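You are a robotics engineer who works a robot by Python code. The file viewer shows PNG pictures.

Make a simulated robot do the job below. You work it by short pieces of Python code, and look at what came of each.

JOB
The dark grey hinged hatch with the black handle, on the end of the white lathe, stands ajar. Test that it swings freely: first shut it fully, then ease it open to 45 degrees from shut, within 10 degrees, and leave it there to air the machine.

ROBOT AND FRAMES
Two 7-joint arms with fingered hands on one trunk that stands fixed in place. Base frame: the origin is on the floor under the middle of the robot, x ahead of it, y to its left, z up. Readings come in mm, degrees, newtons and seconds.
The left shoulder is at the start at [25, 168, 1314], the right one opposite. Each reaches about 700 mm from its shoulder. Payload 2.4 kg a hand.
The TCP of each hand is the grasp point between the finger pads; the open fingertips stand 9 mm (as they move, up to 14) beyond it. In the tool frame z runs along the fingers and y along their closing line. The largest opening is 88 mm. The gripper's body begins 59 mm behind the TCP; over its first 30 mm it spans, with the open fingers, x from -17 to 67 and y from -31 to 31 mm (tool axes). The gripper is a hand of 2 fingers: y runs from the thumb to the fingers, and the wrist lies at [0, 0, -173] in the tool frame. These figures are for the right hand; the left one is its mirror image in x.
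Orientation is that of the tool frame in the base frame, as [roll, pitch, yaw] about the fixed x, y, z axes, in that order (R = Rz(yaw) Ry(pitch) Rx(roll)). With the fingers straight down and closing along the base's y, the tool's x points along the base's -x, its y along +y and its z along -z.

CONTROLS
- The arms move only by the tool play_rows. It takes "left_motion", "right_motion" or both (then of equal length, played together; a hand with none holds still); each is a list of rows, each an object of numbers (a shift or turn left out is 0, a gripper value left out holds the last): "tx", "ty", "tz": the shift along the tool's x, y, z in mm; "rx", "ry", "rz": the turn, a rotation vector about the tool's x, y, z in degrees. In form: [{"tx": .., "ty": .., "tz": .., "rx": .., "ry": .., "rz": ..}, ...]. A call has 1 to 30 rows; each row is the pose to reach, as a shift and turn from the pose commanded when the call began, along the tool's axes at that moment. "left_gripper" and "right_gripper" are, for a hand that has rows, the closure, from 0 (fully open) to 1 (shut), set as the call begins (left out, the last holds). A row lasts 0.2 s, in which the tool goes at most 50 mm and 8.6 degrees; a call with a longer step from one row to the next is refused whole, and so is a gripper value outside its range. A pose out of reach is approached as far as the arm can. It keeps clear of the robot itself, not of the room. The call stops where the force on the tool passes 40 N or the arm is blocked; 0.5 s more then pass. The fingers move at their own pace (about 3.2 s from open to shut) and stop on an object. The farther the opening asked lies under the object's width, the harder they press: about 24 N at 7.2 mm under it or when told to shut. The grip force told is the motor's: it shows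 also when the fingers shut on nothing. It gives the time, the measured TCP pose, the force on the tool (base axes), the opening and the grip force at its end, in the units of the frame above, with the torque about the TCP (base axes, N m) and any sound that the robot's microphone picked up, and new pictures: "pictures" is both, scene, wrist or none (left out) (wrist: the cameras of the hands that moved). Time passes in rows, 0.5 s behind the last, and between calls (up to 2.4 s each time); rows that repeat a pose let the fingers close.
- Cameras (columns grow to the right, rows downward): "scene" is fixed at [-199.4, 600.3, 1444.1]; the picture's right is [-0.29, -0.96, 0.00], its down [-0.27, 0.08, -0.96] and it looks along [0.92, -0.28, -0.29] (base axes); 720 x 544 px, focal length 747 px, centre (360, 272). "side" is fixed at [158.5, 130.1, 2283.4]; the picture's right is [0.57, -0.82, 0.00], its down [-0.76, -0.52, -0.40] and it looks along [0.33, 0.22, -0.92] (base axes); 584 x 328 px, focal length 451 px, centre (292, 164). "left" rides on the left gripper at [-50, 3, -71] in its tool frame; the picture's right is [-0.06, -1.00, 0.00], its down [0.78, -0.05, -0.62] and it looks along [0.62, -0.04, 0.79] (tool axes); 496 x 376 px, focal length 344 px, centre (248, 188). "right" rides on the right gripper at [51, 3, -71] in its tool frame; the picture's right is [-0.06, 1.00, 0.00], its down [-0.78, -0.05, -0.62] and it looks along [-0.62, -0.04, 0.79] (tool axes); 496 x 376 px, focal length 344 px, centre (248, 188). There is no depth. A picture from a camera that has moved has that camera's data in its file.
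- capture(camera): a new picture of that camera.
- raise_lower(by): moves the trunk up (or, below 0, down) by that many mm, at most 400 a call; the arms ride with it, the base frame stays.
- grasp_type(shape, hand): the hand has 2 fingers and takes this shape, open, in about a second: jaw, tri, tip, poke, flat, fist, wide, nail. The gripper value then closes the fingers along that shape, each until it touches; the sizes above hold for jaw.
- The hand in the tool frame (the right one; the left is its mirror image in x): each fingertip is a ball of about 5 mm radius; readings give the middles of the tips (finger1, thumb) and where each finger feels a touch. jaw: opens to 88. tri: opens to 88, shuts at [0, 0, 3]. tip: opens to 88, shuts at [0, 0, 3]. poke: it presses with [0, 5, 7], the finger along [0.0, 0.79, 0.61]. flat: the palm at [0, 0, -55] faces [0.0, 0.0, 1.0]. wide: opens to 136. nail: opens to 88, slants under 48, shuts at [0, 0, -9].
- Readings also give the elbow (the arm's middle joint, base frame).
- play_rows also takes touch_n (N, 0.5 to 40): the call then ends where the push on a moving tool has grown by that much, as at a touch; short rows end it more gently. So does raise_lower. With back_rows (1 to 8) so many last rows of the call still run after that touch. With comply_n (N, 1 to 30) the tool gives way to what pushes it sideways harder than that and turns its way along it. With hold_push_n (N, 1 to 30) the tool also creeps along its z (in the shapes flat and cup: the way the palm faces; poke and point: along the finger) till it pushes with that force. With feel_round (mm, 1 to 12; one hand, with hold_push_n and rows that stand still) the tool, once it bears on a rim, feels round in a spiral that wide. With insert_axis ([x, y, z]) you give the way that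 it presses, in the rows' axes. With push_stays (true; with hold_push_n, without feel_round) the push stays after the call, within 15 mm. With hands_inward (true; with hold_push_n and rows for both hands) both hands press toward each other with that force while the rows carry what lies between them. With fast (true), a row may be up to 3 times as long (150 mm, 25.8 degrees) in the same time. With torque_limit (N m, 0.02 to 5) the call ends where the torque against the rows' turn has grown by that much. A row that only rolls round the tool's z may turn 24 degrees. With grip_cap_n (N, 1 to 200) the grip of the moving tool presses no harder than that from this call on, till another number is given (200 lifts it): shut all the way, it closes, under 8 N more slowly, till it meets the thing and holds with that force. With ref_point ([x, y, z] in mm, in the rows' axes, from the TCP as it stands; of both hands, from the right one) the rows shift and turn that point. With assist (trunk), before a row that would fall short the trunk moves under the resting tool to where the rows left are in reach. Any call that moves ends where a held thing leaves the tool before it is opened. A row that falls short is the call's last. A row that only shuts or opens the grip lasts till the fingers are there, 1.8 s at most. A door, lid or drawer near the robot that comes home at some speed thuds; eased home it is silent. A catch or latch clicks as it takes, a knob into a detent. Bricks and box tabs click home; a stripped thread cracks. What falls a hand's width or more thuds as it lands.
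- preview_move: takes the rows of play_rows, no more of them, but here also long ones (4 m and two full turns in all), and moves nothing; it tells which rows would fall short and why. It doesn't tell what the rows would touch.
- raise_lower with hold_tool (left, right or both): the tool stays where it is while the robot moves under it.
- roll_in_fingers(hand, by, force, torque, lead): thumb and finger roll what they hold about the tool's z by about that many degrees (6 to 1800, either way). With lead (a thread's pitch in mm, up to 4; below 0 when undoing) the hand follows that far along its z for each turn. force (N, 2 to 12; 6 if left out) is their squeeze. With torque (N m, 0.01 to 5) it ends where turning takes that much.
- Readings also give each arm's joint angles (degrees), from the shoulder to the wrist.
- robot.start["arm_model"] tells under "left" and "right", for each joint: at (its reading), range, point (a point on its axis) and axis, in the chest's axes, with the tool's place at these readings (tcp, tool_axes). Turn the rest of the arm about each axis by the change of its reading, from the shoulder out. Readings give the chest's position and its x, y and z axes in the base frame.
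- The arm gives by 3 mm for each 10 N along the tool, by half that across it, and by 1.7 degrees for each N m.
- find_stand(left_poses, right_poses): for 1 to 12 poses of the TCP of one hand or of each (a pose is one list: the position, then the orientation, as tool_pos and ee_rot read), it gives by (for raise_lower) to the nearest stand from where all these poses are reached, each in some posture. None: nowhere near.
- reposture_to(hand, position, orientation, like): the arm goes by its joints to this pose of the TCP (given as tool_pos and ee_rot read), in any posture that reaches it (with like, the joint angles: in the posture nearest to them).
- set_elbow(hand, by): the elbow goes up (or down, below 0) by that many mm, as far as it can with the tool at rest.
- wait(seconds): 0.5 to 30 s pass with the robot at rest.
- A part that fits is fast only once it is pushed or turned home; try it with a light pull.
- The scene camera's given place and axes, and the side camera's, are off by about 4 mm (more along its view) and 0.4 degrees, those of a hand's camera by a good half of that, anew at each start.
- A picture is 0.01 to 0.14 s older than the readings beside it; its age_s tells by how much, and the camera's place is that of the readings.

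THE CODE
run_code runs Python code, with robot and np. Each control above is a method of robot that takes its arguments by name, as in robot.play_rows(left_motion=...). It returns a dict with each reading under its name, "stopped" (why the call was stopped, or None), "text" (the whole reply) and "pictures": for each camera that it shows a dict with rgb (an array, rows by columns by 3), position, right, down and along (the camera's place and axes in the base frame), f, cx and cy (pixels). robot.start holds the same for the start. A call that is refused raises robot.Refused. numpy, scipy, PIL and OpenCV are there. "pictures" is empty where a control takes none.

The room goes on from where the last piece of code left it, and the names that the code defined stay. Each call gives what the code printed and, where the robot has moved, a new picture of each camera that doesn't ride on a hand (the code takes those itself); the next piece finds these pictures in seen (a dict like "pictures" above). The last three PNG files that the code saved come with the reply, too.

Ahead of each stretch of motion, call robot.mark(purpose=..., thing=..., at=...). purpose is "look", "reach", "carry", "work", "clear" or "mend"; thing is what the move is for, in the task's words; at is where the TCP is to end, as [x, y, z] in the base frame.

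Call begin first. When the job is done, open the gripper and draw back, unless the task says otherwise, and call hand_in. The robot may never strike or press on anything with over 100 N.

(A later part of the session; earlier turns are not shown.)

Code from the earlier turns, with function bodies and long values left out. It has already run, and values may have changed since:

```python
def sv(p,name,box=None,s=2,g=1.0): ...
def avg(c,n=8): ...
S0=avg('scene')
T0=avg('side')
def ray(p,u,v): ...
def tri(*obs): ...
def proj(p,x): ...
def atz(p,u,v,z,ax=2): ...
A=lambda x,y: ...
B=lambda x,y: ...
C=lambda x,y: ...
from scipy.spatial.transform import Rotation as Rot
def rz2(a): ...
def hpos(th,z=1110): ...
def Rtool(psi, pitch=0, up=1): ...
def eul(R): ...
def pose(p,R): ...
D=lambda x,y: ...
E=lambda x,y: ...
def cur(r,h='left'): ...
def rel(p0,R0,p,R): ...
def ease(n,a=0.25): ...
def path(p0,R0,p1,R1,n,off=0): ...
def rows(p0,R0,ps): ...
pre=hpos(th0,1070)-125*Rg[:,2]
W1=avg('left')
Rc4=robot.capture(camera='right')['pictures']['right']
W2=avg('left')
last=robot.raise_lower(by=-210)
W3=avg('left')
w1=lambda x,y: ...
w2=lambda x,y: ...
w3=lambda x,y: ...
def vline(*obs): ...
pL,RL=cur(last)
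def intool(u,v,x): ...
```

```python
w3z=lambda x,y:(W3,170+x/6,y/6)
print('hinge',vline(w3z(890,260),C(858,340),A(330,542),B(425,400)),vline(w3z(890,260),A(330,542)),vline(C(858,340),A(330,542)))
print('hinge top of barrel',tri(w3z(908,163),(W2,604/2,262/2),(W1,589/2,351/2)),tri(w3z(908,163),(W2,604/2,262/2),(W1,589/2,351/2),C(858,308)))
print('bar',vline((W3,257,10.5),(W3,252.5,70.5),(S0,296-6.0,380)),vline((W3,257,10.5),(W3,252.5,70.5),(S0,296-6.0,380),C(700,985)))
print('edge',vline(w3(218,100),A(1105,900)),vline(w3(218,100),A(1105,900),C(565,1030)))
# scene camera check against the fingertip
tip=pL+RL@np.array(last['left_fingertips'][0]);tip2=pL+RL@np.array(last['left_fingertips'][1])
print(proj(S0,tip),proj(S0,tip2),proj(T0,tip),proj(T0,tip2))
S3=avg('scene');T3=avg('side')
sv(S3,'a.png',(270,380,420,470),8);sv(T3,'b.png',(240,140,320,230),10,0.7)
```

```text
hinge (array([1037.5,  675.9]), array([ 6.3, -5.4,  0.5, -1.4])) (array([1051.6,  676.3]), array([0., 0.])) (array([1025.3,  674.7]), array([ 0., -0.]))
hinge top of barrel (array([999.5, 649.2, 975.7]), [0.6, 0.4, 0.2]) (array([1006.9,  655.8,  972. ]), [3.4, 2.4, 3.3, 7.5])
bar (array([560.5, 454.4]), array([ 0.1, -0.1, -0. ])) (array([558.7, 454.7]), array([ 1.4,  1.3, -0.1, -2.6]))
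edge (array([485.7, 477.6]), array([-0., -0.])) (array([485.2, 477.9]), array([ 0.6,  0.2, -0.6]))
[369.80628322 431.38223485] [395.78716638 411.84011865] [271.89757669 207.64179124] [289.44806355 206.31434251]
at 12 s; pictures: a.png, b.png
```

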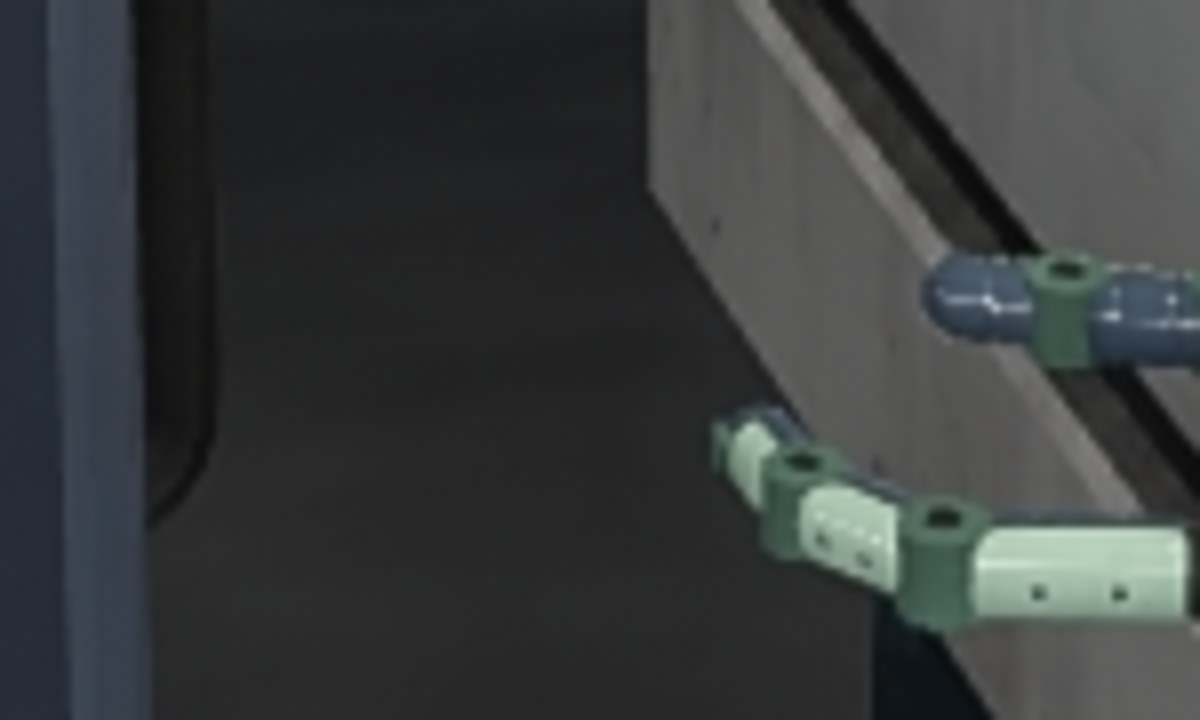

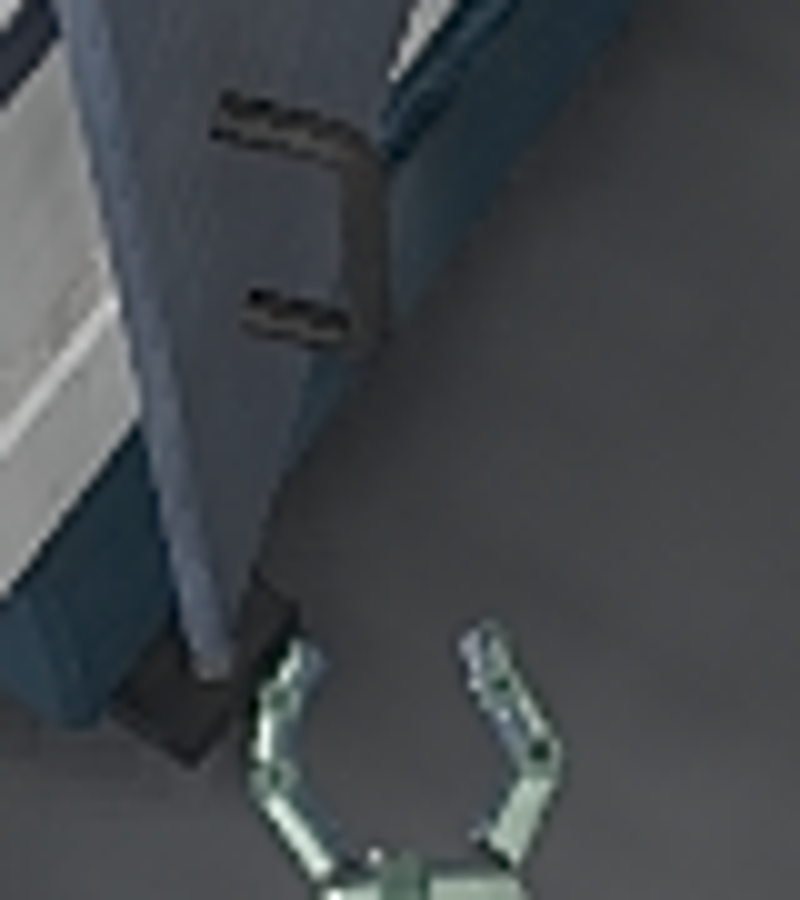

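```python
from scipy.optimize import least_squares
for p in (W1,W2,W3): p['k']=2
S0['k']=0;T0['k']=1
def corr(p,c):
    M=np.c_[p['right'],p['down'],p['along']];k=p['k'];q=dict(p)
    q['position']=p['position']+M@c[6*k:6*k+3];M2=M@Rot.from_rotvec(c[6*k+3:6*k+6],degrees=True).as_matrix()
    q['right'],q['down'],q['along']=M2.T;return q
pts=dict(
 dtop=[A(838,150),C(592,405)],dlow=[A(1095,638),C(530,825)],ltop=[A(160,138),C(214,260)],llow=[A(162,705),C(72,648)],
 footlow=[w1(348,797),w2(185,803),w3z(128,706),(T0,264.8,170.9)],foottop=[w1(320,257),w2(150,180),(T0,261.9,151.5)],
 dbot=[w3(323,652),(T0,261.2,207.3)],
 plate=[(W1,578/2,437/2),w2(748,92),w3z(833,657),C(864,425)],
 barrel=[w3z(908,163),(W2,604/2,262/2),(W1,589/2,351/2),C(858,308)],
 bolt=[(W1,630/2,582/2),w2(901,631),w3(658,490),(T0,150+761/4,395/4)],
 pan=[(W1,592/2,442/2),w2(790,125),w3z(873,737),C(903,412)],
)
known=[(tip,(S0,365,435.5)),(tip2,(S0,390.5,417)),(tip,(T0,270.7,205.6)),(tip2,(T0,288.3,204.2)),(tip,w3(318,325)),(tip2,w3(683,345))]
lines=dict(bar=[(W3,257,10.5),(W3,252.5,70.5),(S0,290.6,380),(T0,276.5,164),w2(420,520),w1(597,620)],
 hinge=[w3z(890,260),C(858,340),A(330,542),B(425,400)],edge=[w3(218,100),A(1105,900),B(1135,800),C(565,1030),(W2,307/2,600/2)])
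x0=np.r_[np.zeros(18),np.concatenate([tri(*o)[0] for o in pts.values()]),np.concatenate([vline(*o)[0] for o in lines.values()])]
sig=np.r_[3,3,6,.35,.35,.35,3,3,6,.35,.35,.35,2,2,2,.2,.2,.2]
def res(x):
    c=x[:18];r=list(c/sig);cc={}
    def G(p):
        if id(p) not in cc: cc[id(p)]=corr(p,c)
        return cc[id(p)]
    for X,(p,u,v) in known: r+=list((proj(G(p),X)-[u,v])/(3 if p['k']==2 else .7))
    i=18
    for o in pts.values():
        for p,u,v in o: r+=list((proj(G(p),x[i:i+3])-[u,v])/.7)
        i+=3
    for nm,o in lines.items():
        for p,u,v in o:
            oo,d=ray(G(p),u,v);n=np.array([-d[1],d[0]]);h=np.linalg.norm(n);e=x[i:i+2]-oo[:2]
            r.append((n/h)@e/(np.linalg.norm(e)/h)*p['f']/(5 if nm=='hinge' and p['k']==0 else .7))
        i+=2
    return np.array(r)
s=least_squares(res,x0);CC=s.x[:18];print(CC.round(2),np.abs(s.fun).max(),s.fun.std())
i=18
for k in pts: print(k,s.x[i:i+3].round(1));i+=3
LN={}
for k in lines: LN[k]=s.x[i:i+2];print(k,s.x[i:i+2].round(1));i+=2
print(RL.T@(np.r_[LN['bar'],1070]-pL))
```

```text
[ 1.39 -0.9   0.01  0.27  0.27 -0.08 -0.45  1.53 -0.08 -0.18  0.21  0.19
 -0.24 -1.76 -1.47  0.06 -0.1  -0.03] 2.0049777117939938 0.4870331064404523
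dtop [ 598.3  514.4 1458.6]
dlow [ 486.7  473.1 1349.2]
ltop [ 571.2  670.  1459.5]
llow [ 447.9  670.2 1348.3]
footlow [ 538.3  485.  1021.1]
foottop [ 539.2  486.7 1159.2]
dbot [476.7 460.1 878.1]
plate [1038.3  665.7  800.6]
barrel [998.9 650.7 978.5]
bolt [1451.3  666.4   31.9]
pan [1096.   671.4  745.5]
bar [553.  449.5]
hinge [1029.5  667.1]
edge [482.  473.4]
[  3.30917258  -2.75980212 119.89938975]
at 12 s; pictures: none, as the robot has not moved
```

```python
H=np.array([1005.,657.]);h0=np.array([553.,449.5]);th0=20.1;ZG=1072
def gp(th,al,deep=3):
    R=Rtool(th+al);return hpos(th,ZG)+deep*R[:,2],R
for a0,a1 in [(20,20),(18,14),(18,10),(18,6)]:
    ps=[gp(th0,a0)]+[gp(t,a0) for t in (15,10,5,0,-2)]+[gp(t,a0+(a1-a0)*t/45) for t in (10,20,30,35,40,42,44,45,46)]
    print(a0,a1,robot.preview_move(left_motion=rows(pL,RL,ps))['text'])
```

```text
20 20 left hand would fall short: row 12, 13, 14, 15 (row 12: the arm is stretched; short by 3.0 mm and 0.0 degrees; no clear posture reaches the last pose from here; with assist the robot looks for a place from which the rows are in reach)
left fingertips at the last pose, as now bent (base frame): [[670.0, 290.0, 1070.0], [715.0, 269.0, 1071.0]]
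18 14 left hand would fall short: row 13, 14, 15 (row 13: the arm is stretched; short by 7.0 mm and 1.0 degrees; no clear posture reaches the last pose from here; it does with the tool turned by [0.0, 0.0, -30.0] degrees about the base axes; with assist the robot looks for a place from which the rows are in reach)
left fingertips at the last pose, as now bent (base frame): [[672.0, 292.0, 1070.0], [714.0, 266.0, 1071.0]]
18 10 left hand would fall short: row 14, 15 (row 14: the arm is stretched; short by 5.0 mm and 0.0 degrees; no clear posture reaches the last pose from here; it does with the tool turned by [0.0, 0.0, -30.0] degrees about the base axes; with assist the robot looks for a place from which the rows are in reach)
left fingertips at the last pose, as now bent (base frame): [[674.0, 293.0, 1071.0], [714.0, 265.0, 1071.0]]
18 6 left hand would fall short: row 15 (row 15: the arm is stretched; short by 4.0 mm and 0.0 degrees; no clear posture reaches the last pose from here; it does with the tool turned by [0.0, 0.0, -30.0] degrees about the base axes; with assist the robot looks for a place from which the rows are in reach)
left fingertips at the last pose, as now bent (base frame): [[675.0, 294.0, 1071.0], [713.0, 263.0, 1071.0]]
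at 12 s; pictures: scene, side
```

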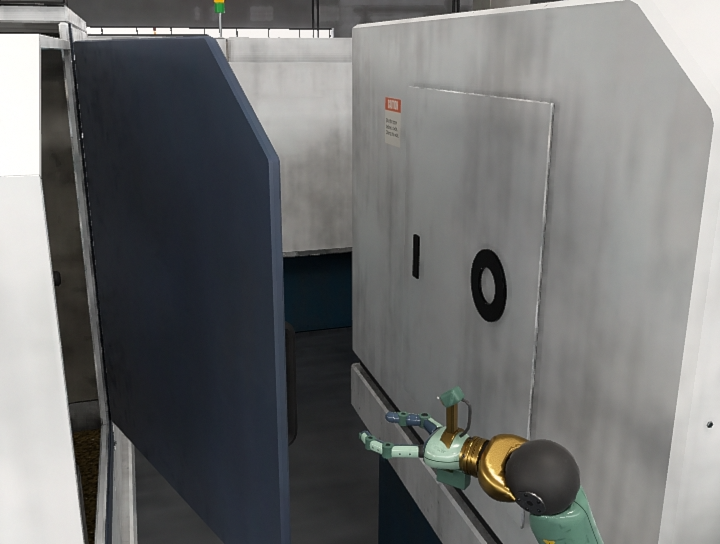

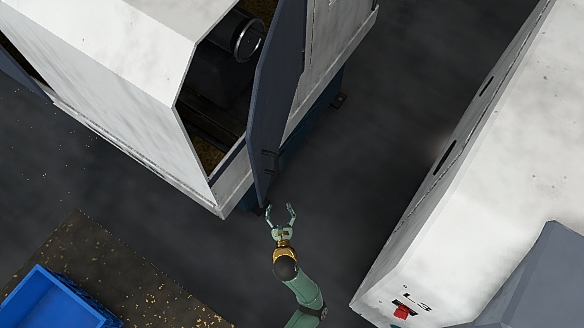

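```python
pg,Rg=gp(th0,16)
robot.mark(purpose='reach',thing='black handle of the hatch',at=[float(v) for v in pg])
last=robot.play_rows(left_motion=rows(pL,RL,path(pL,RL,pg,Rg,9)),left_gripper=0.61,pictures='wrist');print(last['text'])
W4=avg('left');sv(W4,'a.png',g=0.8);T4=avg('side');sv(T4,'b.png',(230,120,320,220),9,0.7)
pL,RL=cur(last);print(pg)
```

```text
clock: 14.6
left_tool_pos: [558.2, 453.0, 1069.5]
left_ee_rot: [-165.4, 89.8, -129.4]
left_wrist_force: [-0.3, 0.2, -0.4]
left_torque: [0.03, -0.01, -0.02]
left_width: 34.3
left_grasp_force: 0.1
left_shape: jaw
left_fingertips: [[0.0, 22.6, 2.8], [0.4, -22.2, 3.4]]
left_joint angles: [74.9, 6.1, 33.4, 90.7, -16.4, -56.2, 71.3]
left_elbow: [317.5, 214.9, 888.6]
right_tool_pos: [255.7, -130.1, 876.5]
right_ee_rot: [179.9, -2.9, -179.9]
right_wrist_force: [-0.6, -0.5, -0.2]
right_torque: [0.01, 0.02, 0.03]
right_width: 88.0
right_grasp_force: 0.1
right_shape: jaw
right_fingertips: [[-0.3, 49.5, 4.4], [0.3, -50.4, 3.3]]
right_joint angles: [84.7, 49.4, -52.4, 144.6, 108.6, -112.5, 6.1]
right_elbow: [252.4, -360.7, 948.4]
left joints allow a turn about the tool's z of: [330.0, -250.0]
trunk travel left (down, up): [-213.0, 637.0]
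chest position: [47.8, -0.5, 984.4]
chest axes: [[0.984, 0.0, -0.1784], [0.0, 1.0, 0.0], [0.1784, 0.0, 0.984]]
[ 555.42396965  451.26758907 1072.        ]
at 15 s; pictures: scene, side, a.png, b.png
```

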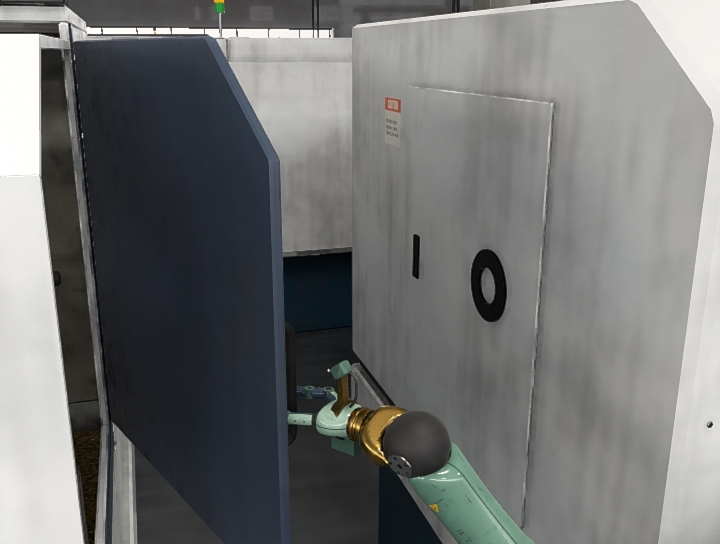

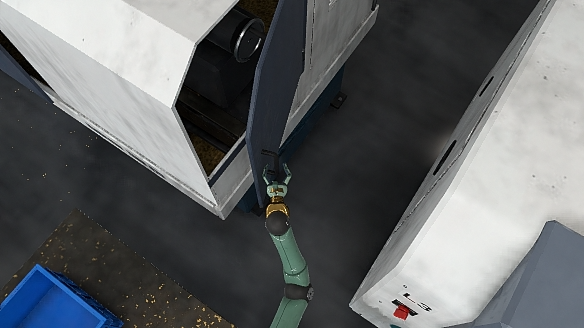

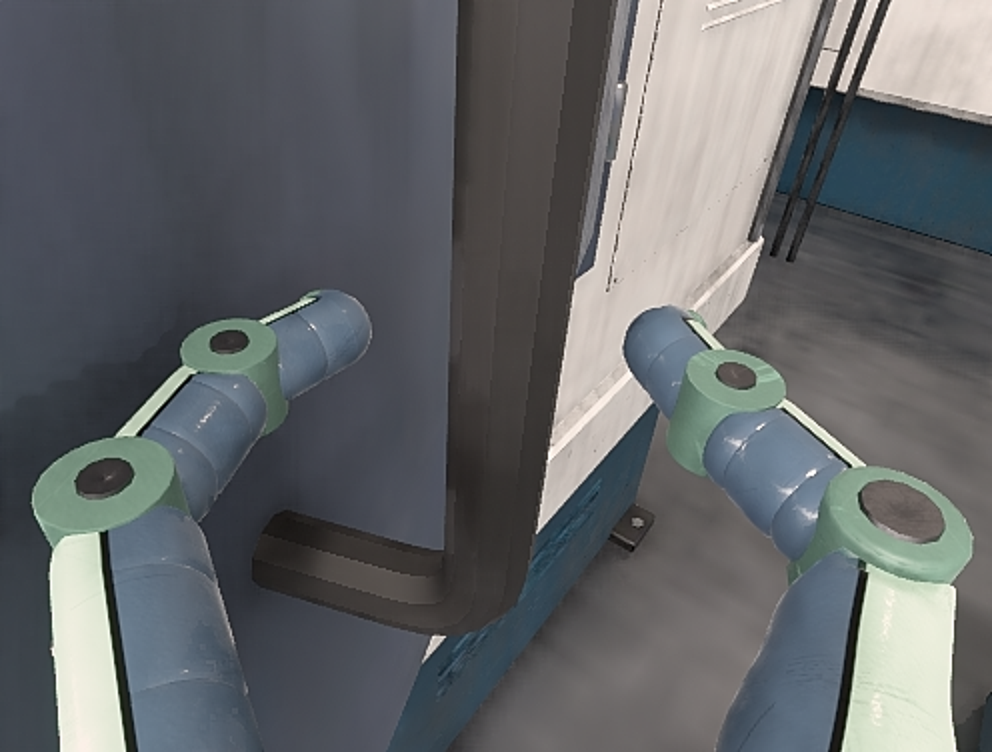

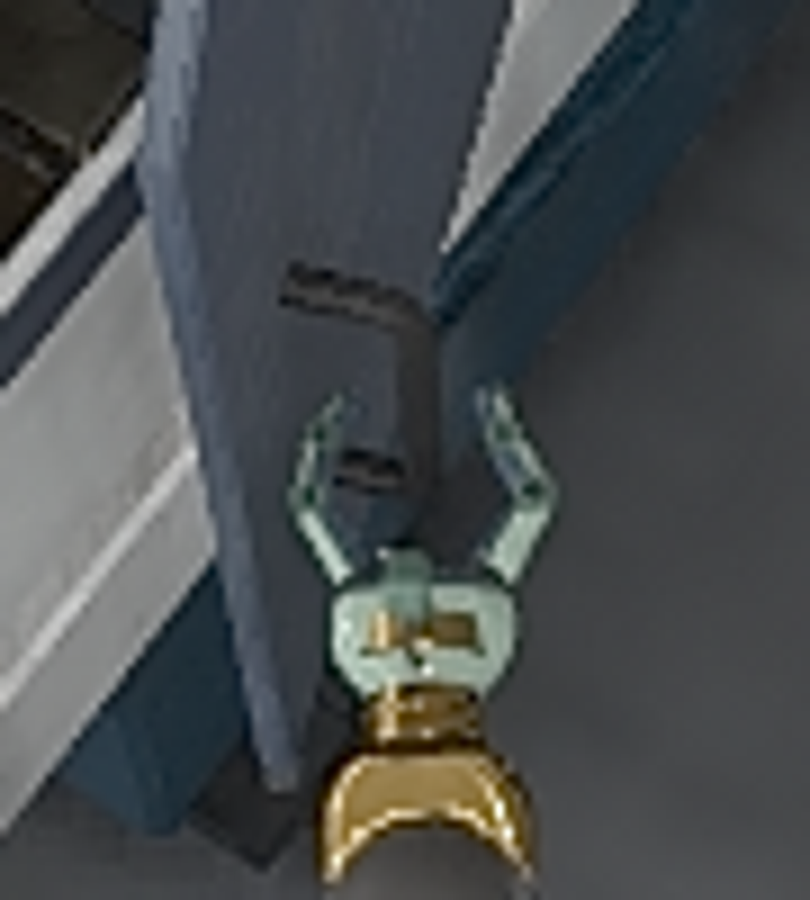

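```python
W4['k']=2
def edges(p,v,ul,ur):
    row=p['rgb'][v-3:v+4].mean((0,2));out=[]
    rb=(p['rgb'][v-3:v+4,:,2]).mean(0)
    for u in (ul,ur):
        a=rb[u-5:u+5];l=a[:2].mean();r=a[-2:].mean();out.append(u-5+((a-r)/(l-r)).sum())
    return out
obs=[]
for p,L in ((W3,[(10,243,271),(40,242,268),(70,240,265),(100,239,263)]),(W4,[(150,225,284),(200,224,277),(230,223,273)])):
    q=corr(p,CC)
    for v,a,b in L:
        e=edges(p,v,a,b);print(v,np.round(e,1));obs+=[(q,e[0],v+.5,1),(q,e[1],v+.5,-1)]
def rr(x):
    r=[]
    for q,u,v,sg in obs:
        o,d=ray(q,u,v);n=np.array([-d[1],d[0]]);n/=np.linalg.norm(n);r.append(n@(x[:2]-o[:2])+sg*x[2])
    return r
s=least_squares(rr,[553,450,7]);print(s.x,np.round(s.fun,2),RL.T@(np.r_[s.x[:2],1070]-pL))
q1,q2,q3,q4=[corr(p,CC) for p in (W1,W2,W3,W4)]
f=tri((q1,)+w1(360,750)[1:],(q2,)+w2(192,762)[1:],(q3,)+w3z(133,643)[1:],(q4,286/2,509/2));print(f,RL.T@(f[0]-pL))
f=tri((q1,)+w1(322,833)[1:],(q2,)+w2(163,832)[1:],(q3,)+w3z(101,737)[1:],(q4,253/2,580/2));print(f,RL.T@(f[0]-pL))
```

```text
10 [243.5 270.9]
40 [242.6 268.1]
70 [240.7 265.5]
100 [239.4 262.5]
150 [225.  285.7]
200 [223.8 278.1]
230 [223.2 273. ]
[550.51556122 447.17516365   6.60806598] [-0.29 -0.02 -0.02  0.01 -0.22  0.11 -0.14  0.04  0.2  -0.02  0.22  0.
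  0.26 -0.11] [-0.46725955 -0.19601735 -9.64222814]
(array([ 543.2,  487.3, 1025.8]), [0.7, 0.8, 1.8, 1.4]) [43.64044923 36.60448664  8.17329488]
(array([ 533.1,  484.1, 1019.3]), [0.3, 0.6, 0.3, 0.7]) [50.17141892 39.95799621 -1.85668061]
at 15 s; pictures: none, as the robot has not moved
```

```python
h0=np.array([551.2,447.7])
robot.mark(purpose='reach',thing='black handle of the hatch',at=[float(v) for v in pL-4.5*RL[:,2]])
last=robot.play_rows(left_motion=[{'tz':-2.5}]+[{'tz':-4.5}]*5,left_gripper=1.0,grip_cap_n=20,pictures='wrist')
def show(r): print('\n'.join(l for l in r['text'].split('\n') if not l.startswith(('right','chest','trunk'))),'\nstopped:',r['stopped'])
show(last);sv(last['pictures']['left'],'a.png',g=0.8)
pL,RL=cur(last)
```

```text
clock: 16.2
left_tool_pos: [554.5, 450.8, 1069.5]
left_ee_rot: [-163.2, 89.8, -127.4]
left_wrist_force: [7.0, 3.5, 1.9]
left_mean force: [1.36, 0.8, 0.55]
left_torque: [-0.02, -0.02, -0.05]
left_width: 8.1
left_grasp_force: 19.9
left_shape: jaw
left_fingertips: [[-0.2, 7.3, 3.0], [0.1, -6.6, 1.4]]
left_touch: [[0.0, 5.4, 0.9], [0.2, -5.2, -0.2]]
left_joint angles: [74.5, 5.8, 33.4, 91.8, -16.3, -56.7, 71.1]
left_elbow: [314.6, 208.4, 886.2]
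left joints allow a turn about the tool's z of: [330.0, -250.0] 
stopped: None
at 16 s; pictures: scene, side, a.png
```

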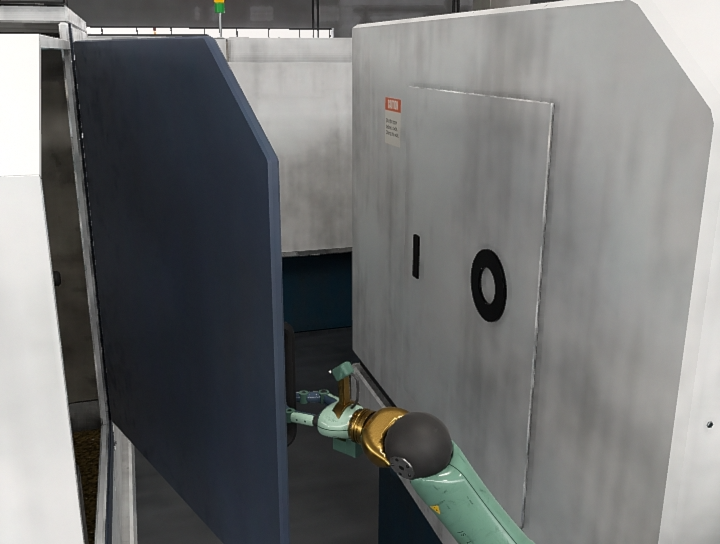

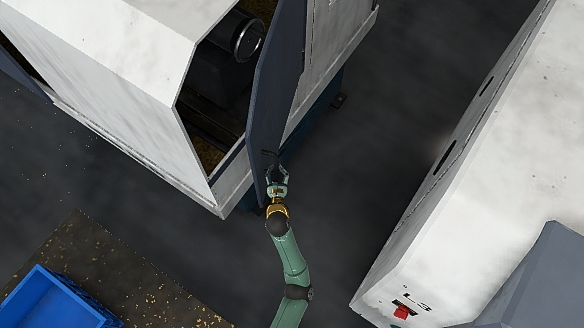

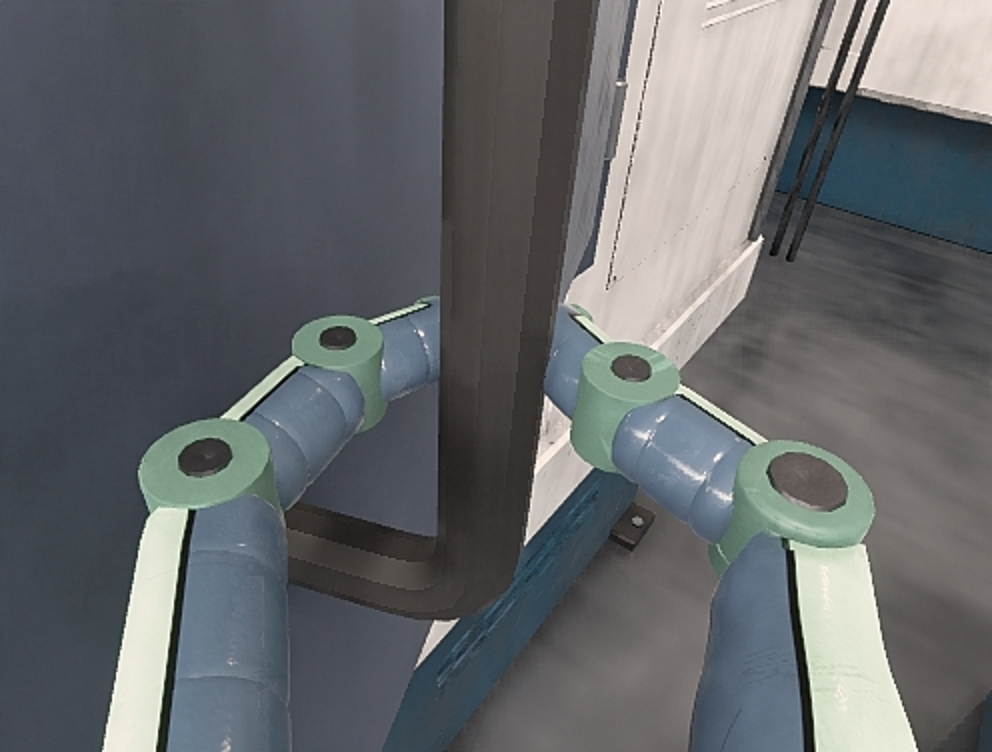

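```python
pG,RG=pL.copy(),RL.copy()
def arc(p,R,d,piv=0):
    Z=Rot.from_euler('z',d,degrees=True).as_matrix();H3=np.r_[H,0]
    b=H3+Z@(p-4*R[:,2]-H3);R2=Rot.from_euler('z',d+piv,degrees=True).as_matrix()@R
    return b+4*R2[:,2],R2
robot.mark(purpose='work',thing='hatch (shut it)',at=[float(v) for v in arc(pL,RL,-20)[0]])
ps=[arc(pL,RL,-16.5*s) for s in ease(14)]
last=robot.play_rows(left_motion=rows(pL,RL,ps),pictures='wrist');show(last);print(ps[-1][0])
W5=avg('left');W5['k']=2;sv(W5,'a.png',g=0.8);pL,RL=cur(last)
S5=avg('scene');T5=avg('side');sv(T5,'b.png',(160,0,340,240),5,0.7)
```

```text
clock: 19.3
left_tool_pos: [517.5, 585.1, 1069.1]
left_ee_rot: [-155.3, 89.7, -135.6]
left_wrist_force: [14.4, 1.9, 5.4]
left_torque: [0.01, 0.0, -0.01]
left_width: 6.2
left_grasp_force: 19.9
left_shape: jaw
left_fingertips: [[-0.2, 7.3, 3.0], [0.0, -6.5, 2.0]]
left_touch: [[-0.5, 5.3, 1.1], [-0.7, -4.5, 0.4]]
left_joint angles: [80.8, 34.0, 42.5, 65.8, 24.8, -63.1, 45.8]
left_elbow: [270.3, 336.8, 929.0]
left joints allow a turn about the tool's z of: [260.0, -210.0] 
stopped: None
[ 514.48774536  587.24028346 1069.5       ]
at 19 s; pictures: scene, side, a.png, b.png
```

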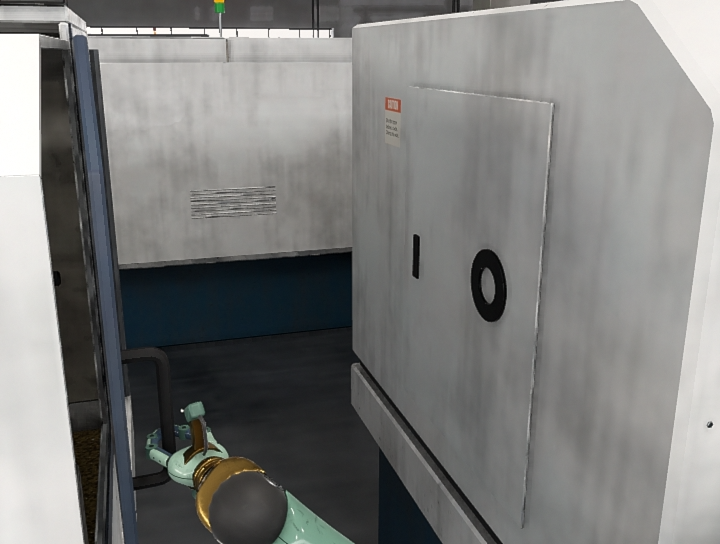

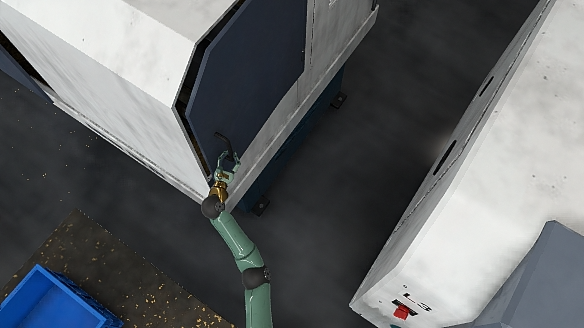

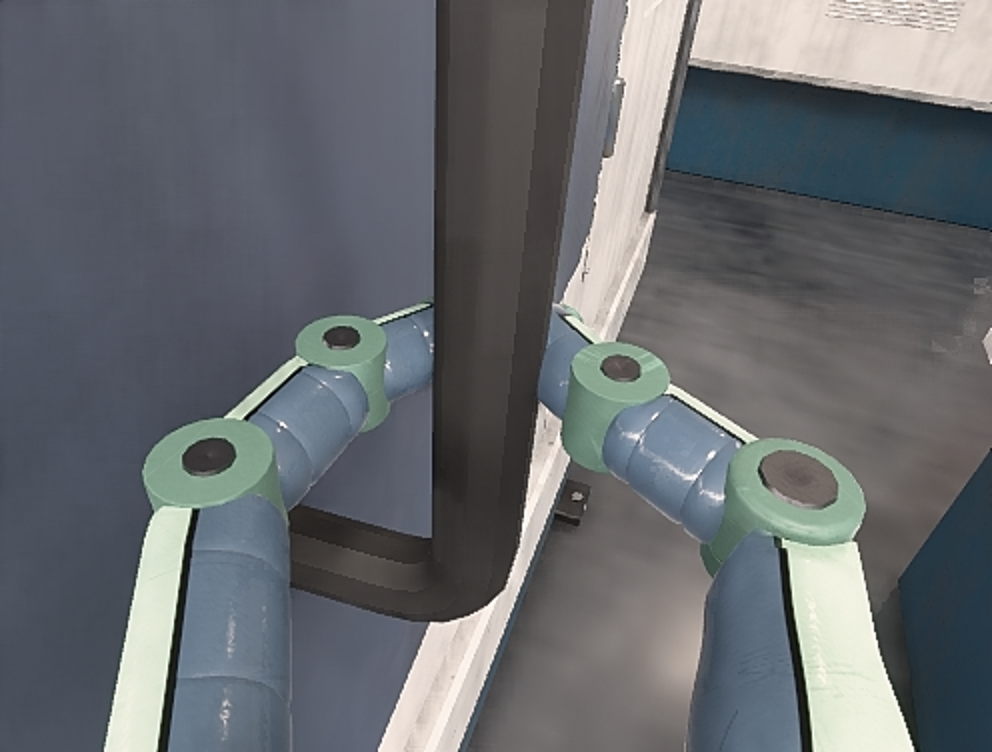

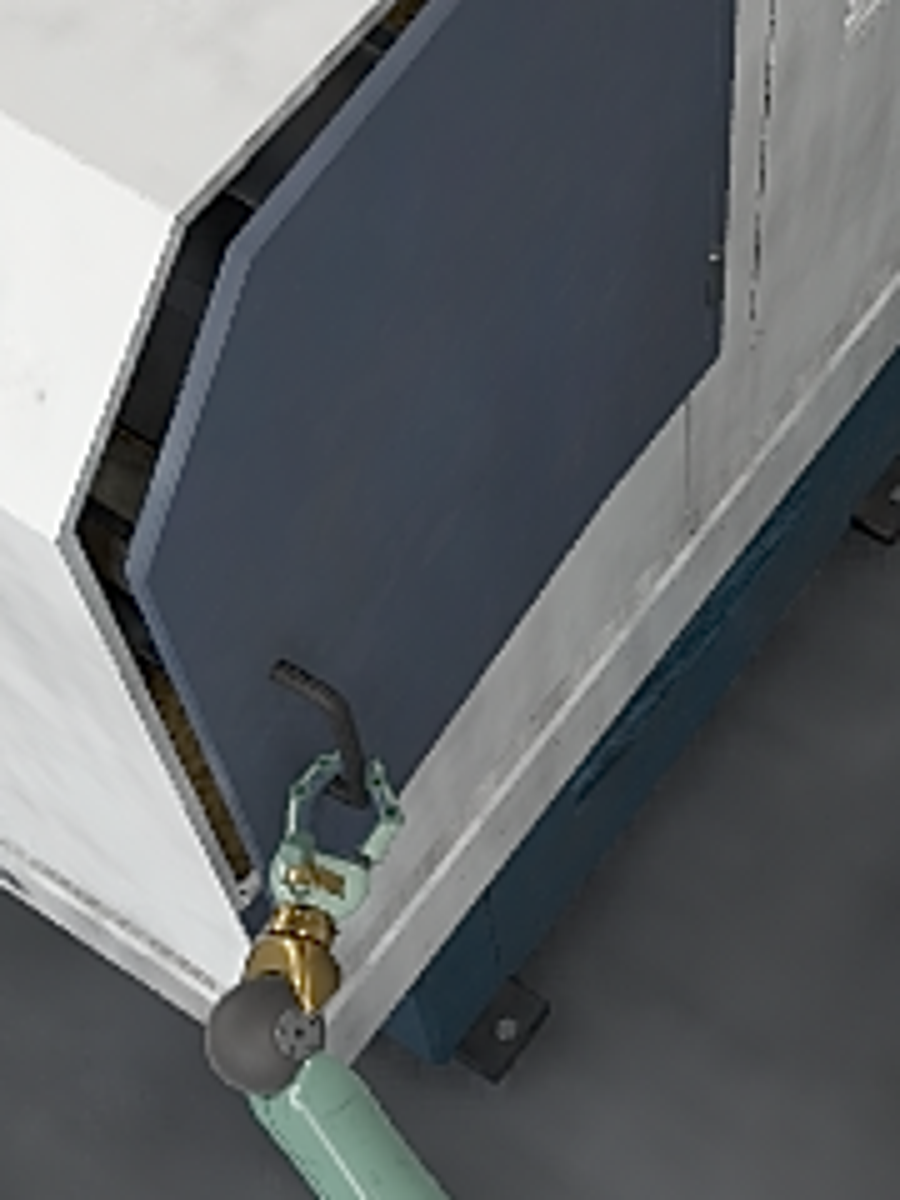

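```python
q5=corr(W5,CC);qS=corr(S0,CC);qT=corr(T0,CC)
print(tri((q3,)+w3z(908,163)[1:],(q2,604/2,262/2),(q1,589/2,351/2),(q4,622/2,84/2),(q5,618/2,79/2)))
print('dlow',tri((qS,95,174),(qT,160+138/5,580/5)))
sv(S5,'a.png',(0,0,200,272),4,0.7)
cmd=ps[-1]
```

```text
(array([999. , 650.7, 979. ]), [0.8, 0.8, 0.6, 1.4, 1.9])
dlow (array([ 452.7,  627.7, 1347. ]), [1.4, 1.4])
at 19 s; pictures: a.png
```

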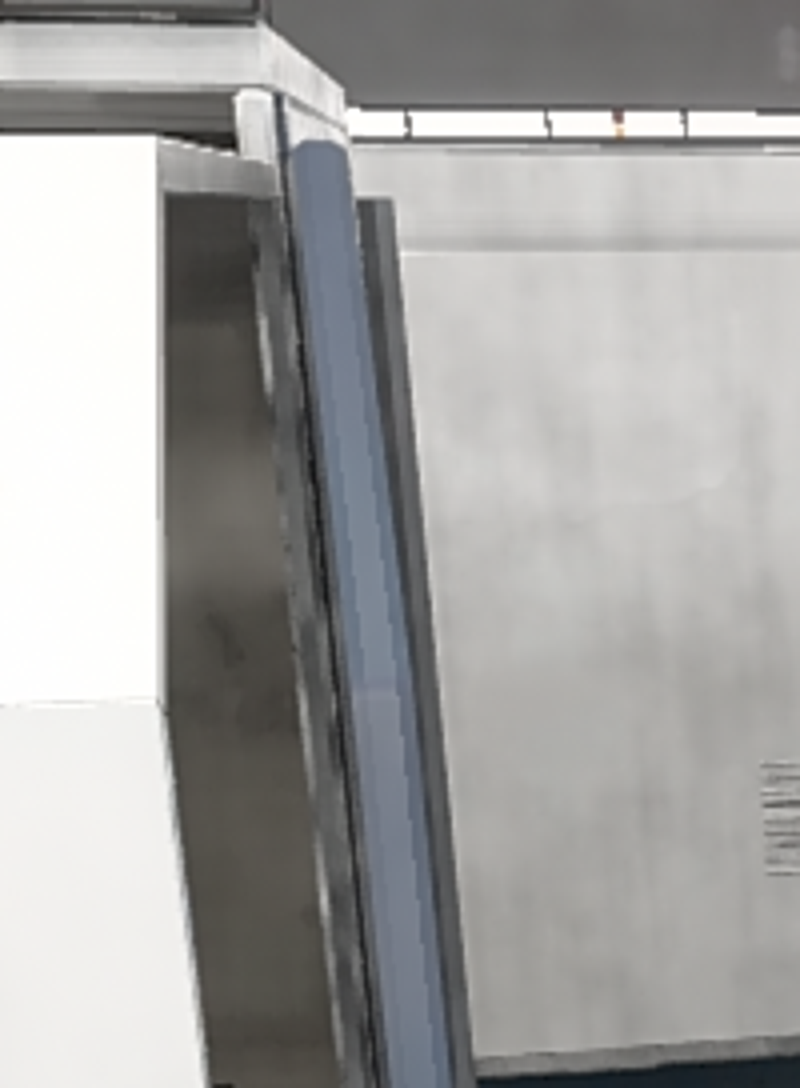

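```python
H=np.array([999.,651.])
ds=[-.5,-1,-1.5,-2,-2.5,-2.9,-3.25,-3.55,-3.8,-4.05,-4.3,-4.55,-4.8,-5.05,-5.3]
ps=[]
for i,d in enumerate(ds):
    p,R=arc(pL,RL,d);ps.append((p+np.array([1.8,0,0])*min(1,(i+1)/4),R))
robot.mark(purpose='work',thing='hatch (shut it)',at=[float(v) for v in ps[8][0]])
last=robot.play_rows(left_motion=rows(pL,RL,ps),touch_n=10,pictures='wrist');show(last)
W6=avg('left');W6['k']=2;sv(W6,'c.png',g=0.8);pL,RL=cur(last)
S6=avg('scene');T6=avg('side');sv(T6,'b.png',(160,0,340,240),5,0.7);sv(S6,'a.png',(0,0,200,272),4,0.7)
```

```text
clock: 22.5
left_tool_pos: [519.5, 618.8, 1069.4]
left_ee_rot: [171.8, 89.6, -173.5]
left_wrist_force: [8.4, -4.2, 2.4]
left_torque: [0.02, -0.01, 0.05]
left_width: 4.2
left_grasp_force: 19.4
left_shape: jaw
left_fingertips: [[0.2, 1.3, 0.2], [0.1, -4.9, 2.3]]
left_touch: [-, [-0.1, -3.6, -2.7]]
left_joint angles: [90.6, 43.1, 40.4, 43.5, 31.9, -59.7, 33.9]
left_elbow: [249.3, 367.6, 973.2]
left joints allow a turn about the tool's z of: [220.0, -180.0]
heard: click
stopped in row 13 (left hand): the force on the tool changed by as much as was asked; the commanded pose now lies on the row's line, as far along as the tool got 
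stopped: stopped in row 13 (left hand): the force on the tool changed by as much as was asked; the commanded pose now lies on the row's line, as far along as the tool got
at 22 s; pictures: scene, side, c.png, b.png, a.png
```

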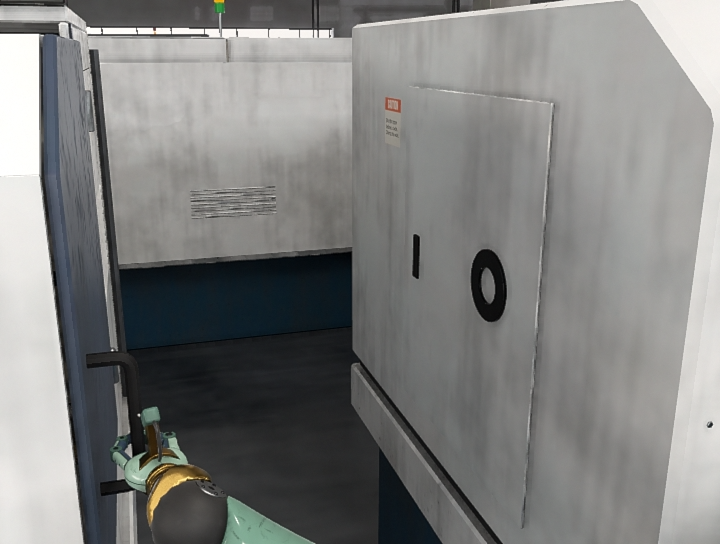

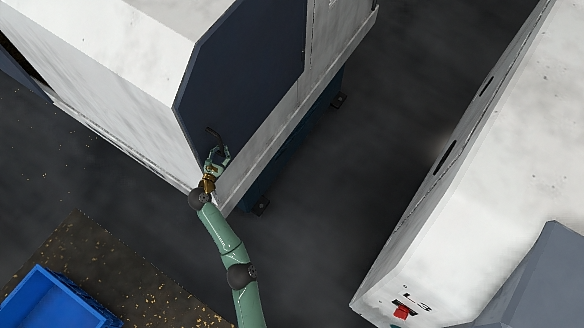

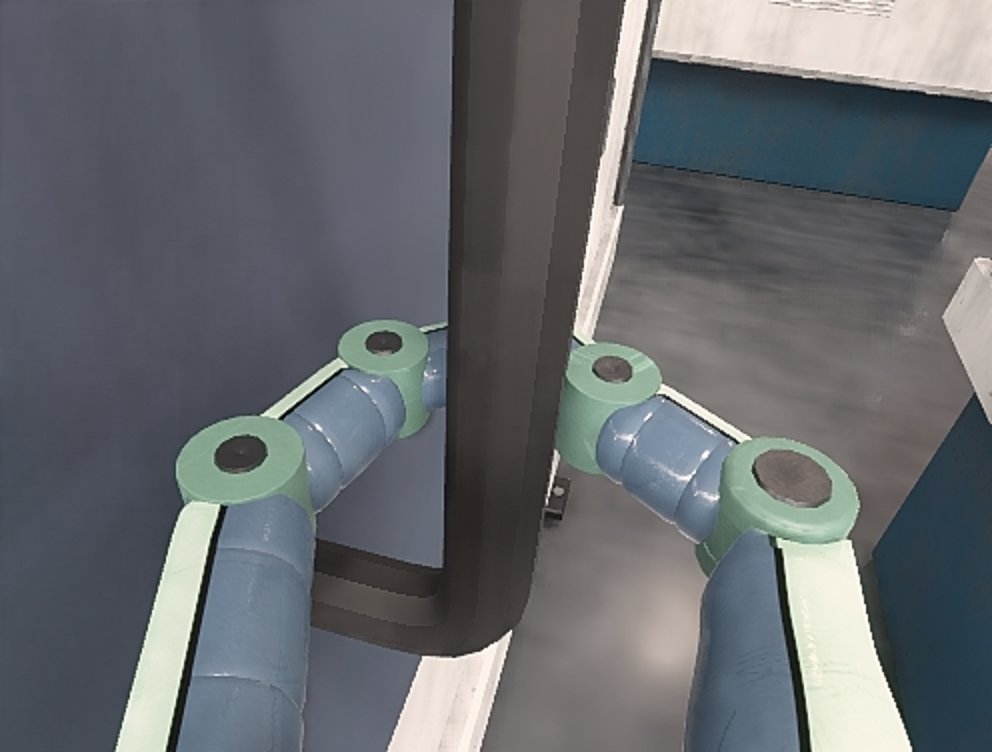

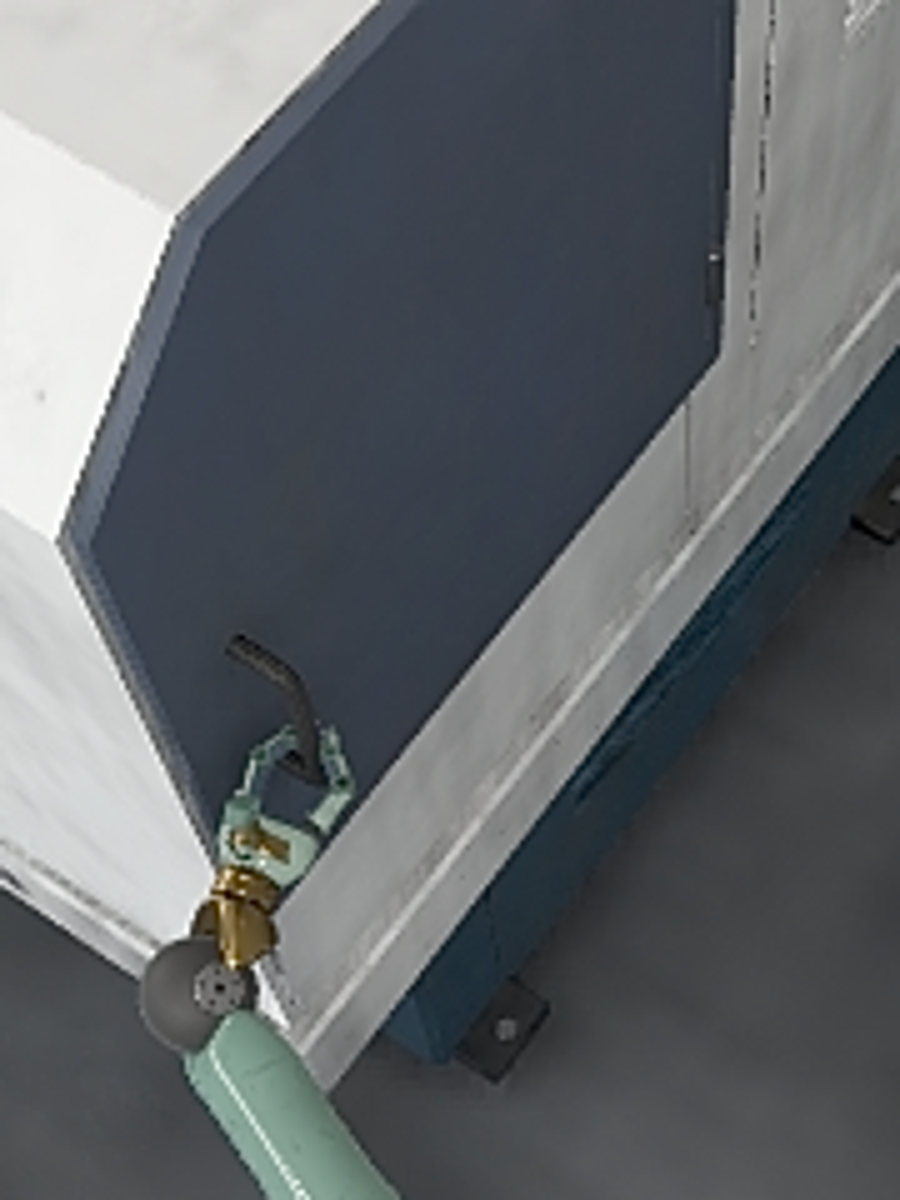

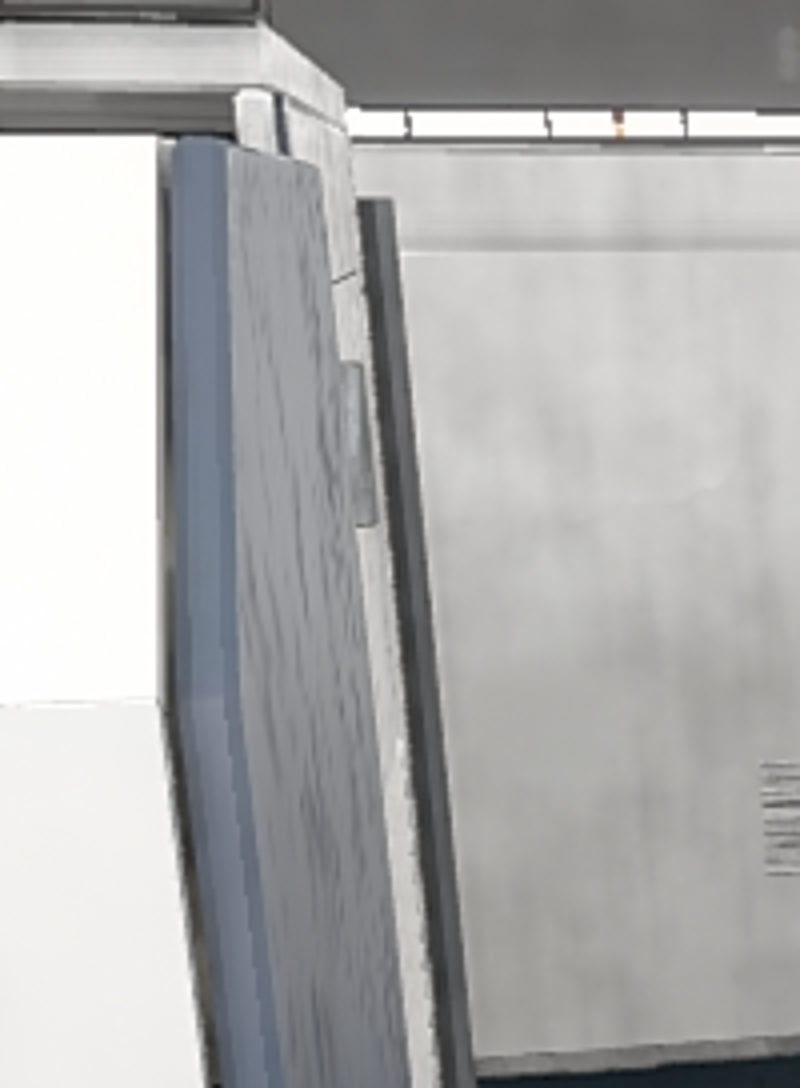

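```python
print('outer face: free edge',atz(qS,237/4,700/4,453,0),'hinge end',atz(qS,319/4,170/4,999,0),atz(qS,410/4,1080/4,999,0),'barrel',atz(qS,360/4,450/4,999,0))
print('dlow',tri((qS,52,175),(qT,160+82/5,543/5)))
q6=corr(W6,CC);obs=[]
for v,a,b in [(40,226,304),(100,225,296),(150,224,289),(280,222,265)]:
    e=edges(W6,v,a,b);print(np.round(e,1));obs+=[(q6,e[0],v+.5,1),(q6,e[1],v+.5,-1)]
s=least_squares(lambda x:rr([x[0],x[1],6.65]),[510,615]);bS=s.x;print(bS,RL.T@(np.r_[bS,1069]-pL),np.linalg.norm(bS-H),np.linalg.norm(h0-H))
ang=lambda b:np.degrees(np.arctan2(*(H-b)[::-1]))
print('start angle',ang(h0)-ang(bS),'psi',np.degrees(np.arctan2(RL[1,2],RL[0,2])))
psiS=np.degrees(np.arctan2(RL[1,2],RL[0,2]))
def op(th,al,deep=7.):
    R=Rtool(th+al);return np.r_[H+rz2(th)@(bS-H),pL[2]]+deep*R[:,2],R
for a1 in (12,10,8):
    ps=[op(t,psiS+(a1-psiS)*t/45) for t in (5,10,20,30,35,40,42,43,44,45,46)]
    print(a1,robot.preview_move(left_motion=rows(pL,RL,ps))['text'][:130])
```

```text
outer face: free edge [ 453.   656.5 1348. ] hinge end [ 999.   657.3 1457. ] [ 999.   656.9 1114.6] barrel [ 999.   652.6 1357.7]
dlow (array([ 452.8,  661.3, 1347.9]), [0.8, 0.8])
[226.1 306.8]
[224.9 296.8]
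[223.9 288.6]
[221.4 267.3]
[509.40385471 613.82838721] [  0.47395006  -2.24733877 -11.02424252] 491.00520799279735 491.7882979494327
start angle 20.07618289549585 psi 14.700197115426727
12 left hand would fall short: row 10, 11 (row 10: the arm is stretched; short by 7.0 mm and 1.0 degrees; no clear posture reaches th
10 left hand would fall short: row 11 (row 11: the arm is stretched; short by 11.0 mm and 1.0 degrees; no clear posture reaches the l
8 left hand would fall short: row 11 (row 11: the arm is stretched; short by 7.0 mm and 0.0 degrees; no clear posture reaches the la
at 22 s; pictures: scene, side
```

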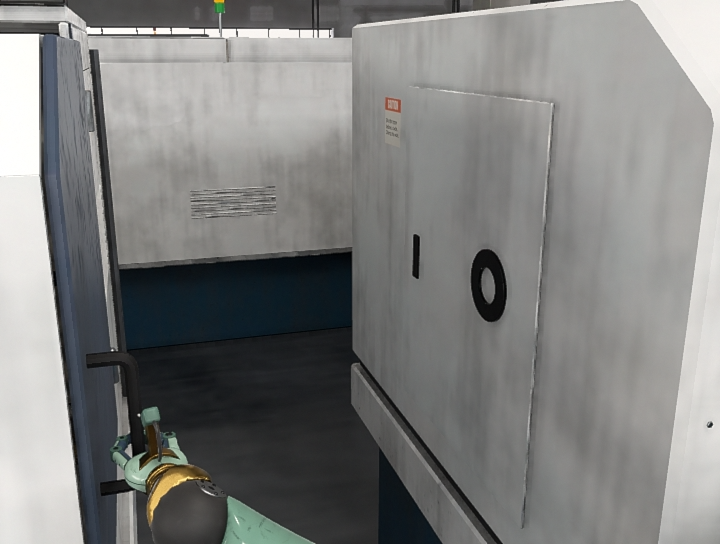

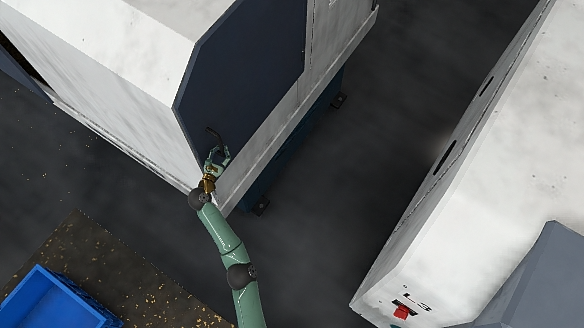

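```python
al=lambda t:psiS+(9-psiS)*t/45
ts=[.3,.65,1,1.4,1.8,2.3,2.9,3.6,4.4,5.2,6]
ps=[op(t,al(t),11) for t in ts]
robot.mark(purpose='work',thing='hatch (ease it open to 45 degrees)',at=[float(v) for v in op(44.5,9,11)[0]])
last=robot.play_rows(left_motion=rows(pL,RL,ps),pictures='wrist');show(last);print(ps[-1][0])
W7=avg('left');W7['k']=2;sv(W7,'c.png',g=0.8);pL,RL=cur(last)
```

```text
clock: 25.1
left_tool_pos: [525.7, 568.2, 1068.4]
left_ee_rot: [-153.9, 89.6, -134.0]
left_wrist_force: [10.4, 1.7, 1.6]
left_torque: [-0.03, -0.01, 0.04]
left_width: 0.0
left_grasp_force: 20.2
left_shape: jaw
left_fingertips: [[-0.4, 2.9, 1.6], [0.4, -2.7, 2.3]]
left_joint angles: [79.2, 31.0, 41.4, 69.7, 22.7, -62.8, 48.6]
left_elbow: [279.9, 321.2, 920.6]
left joints allow a turn about the tool's z of: [280.0, -220.0] 
stopped: None
[ 526.31194695  566.60671038 1069.4       ]
at 25 s; pictures: scene, side, c.png
```

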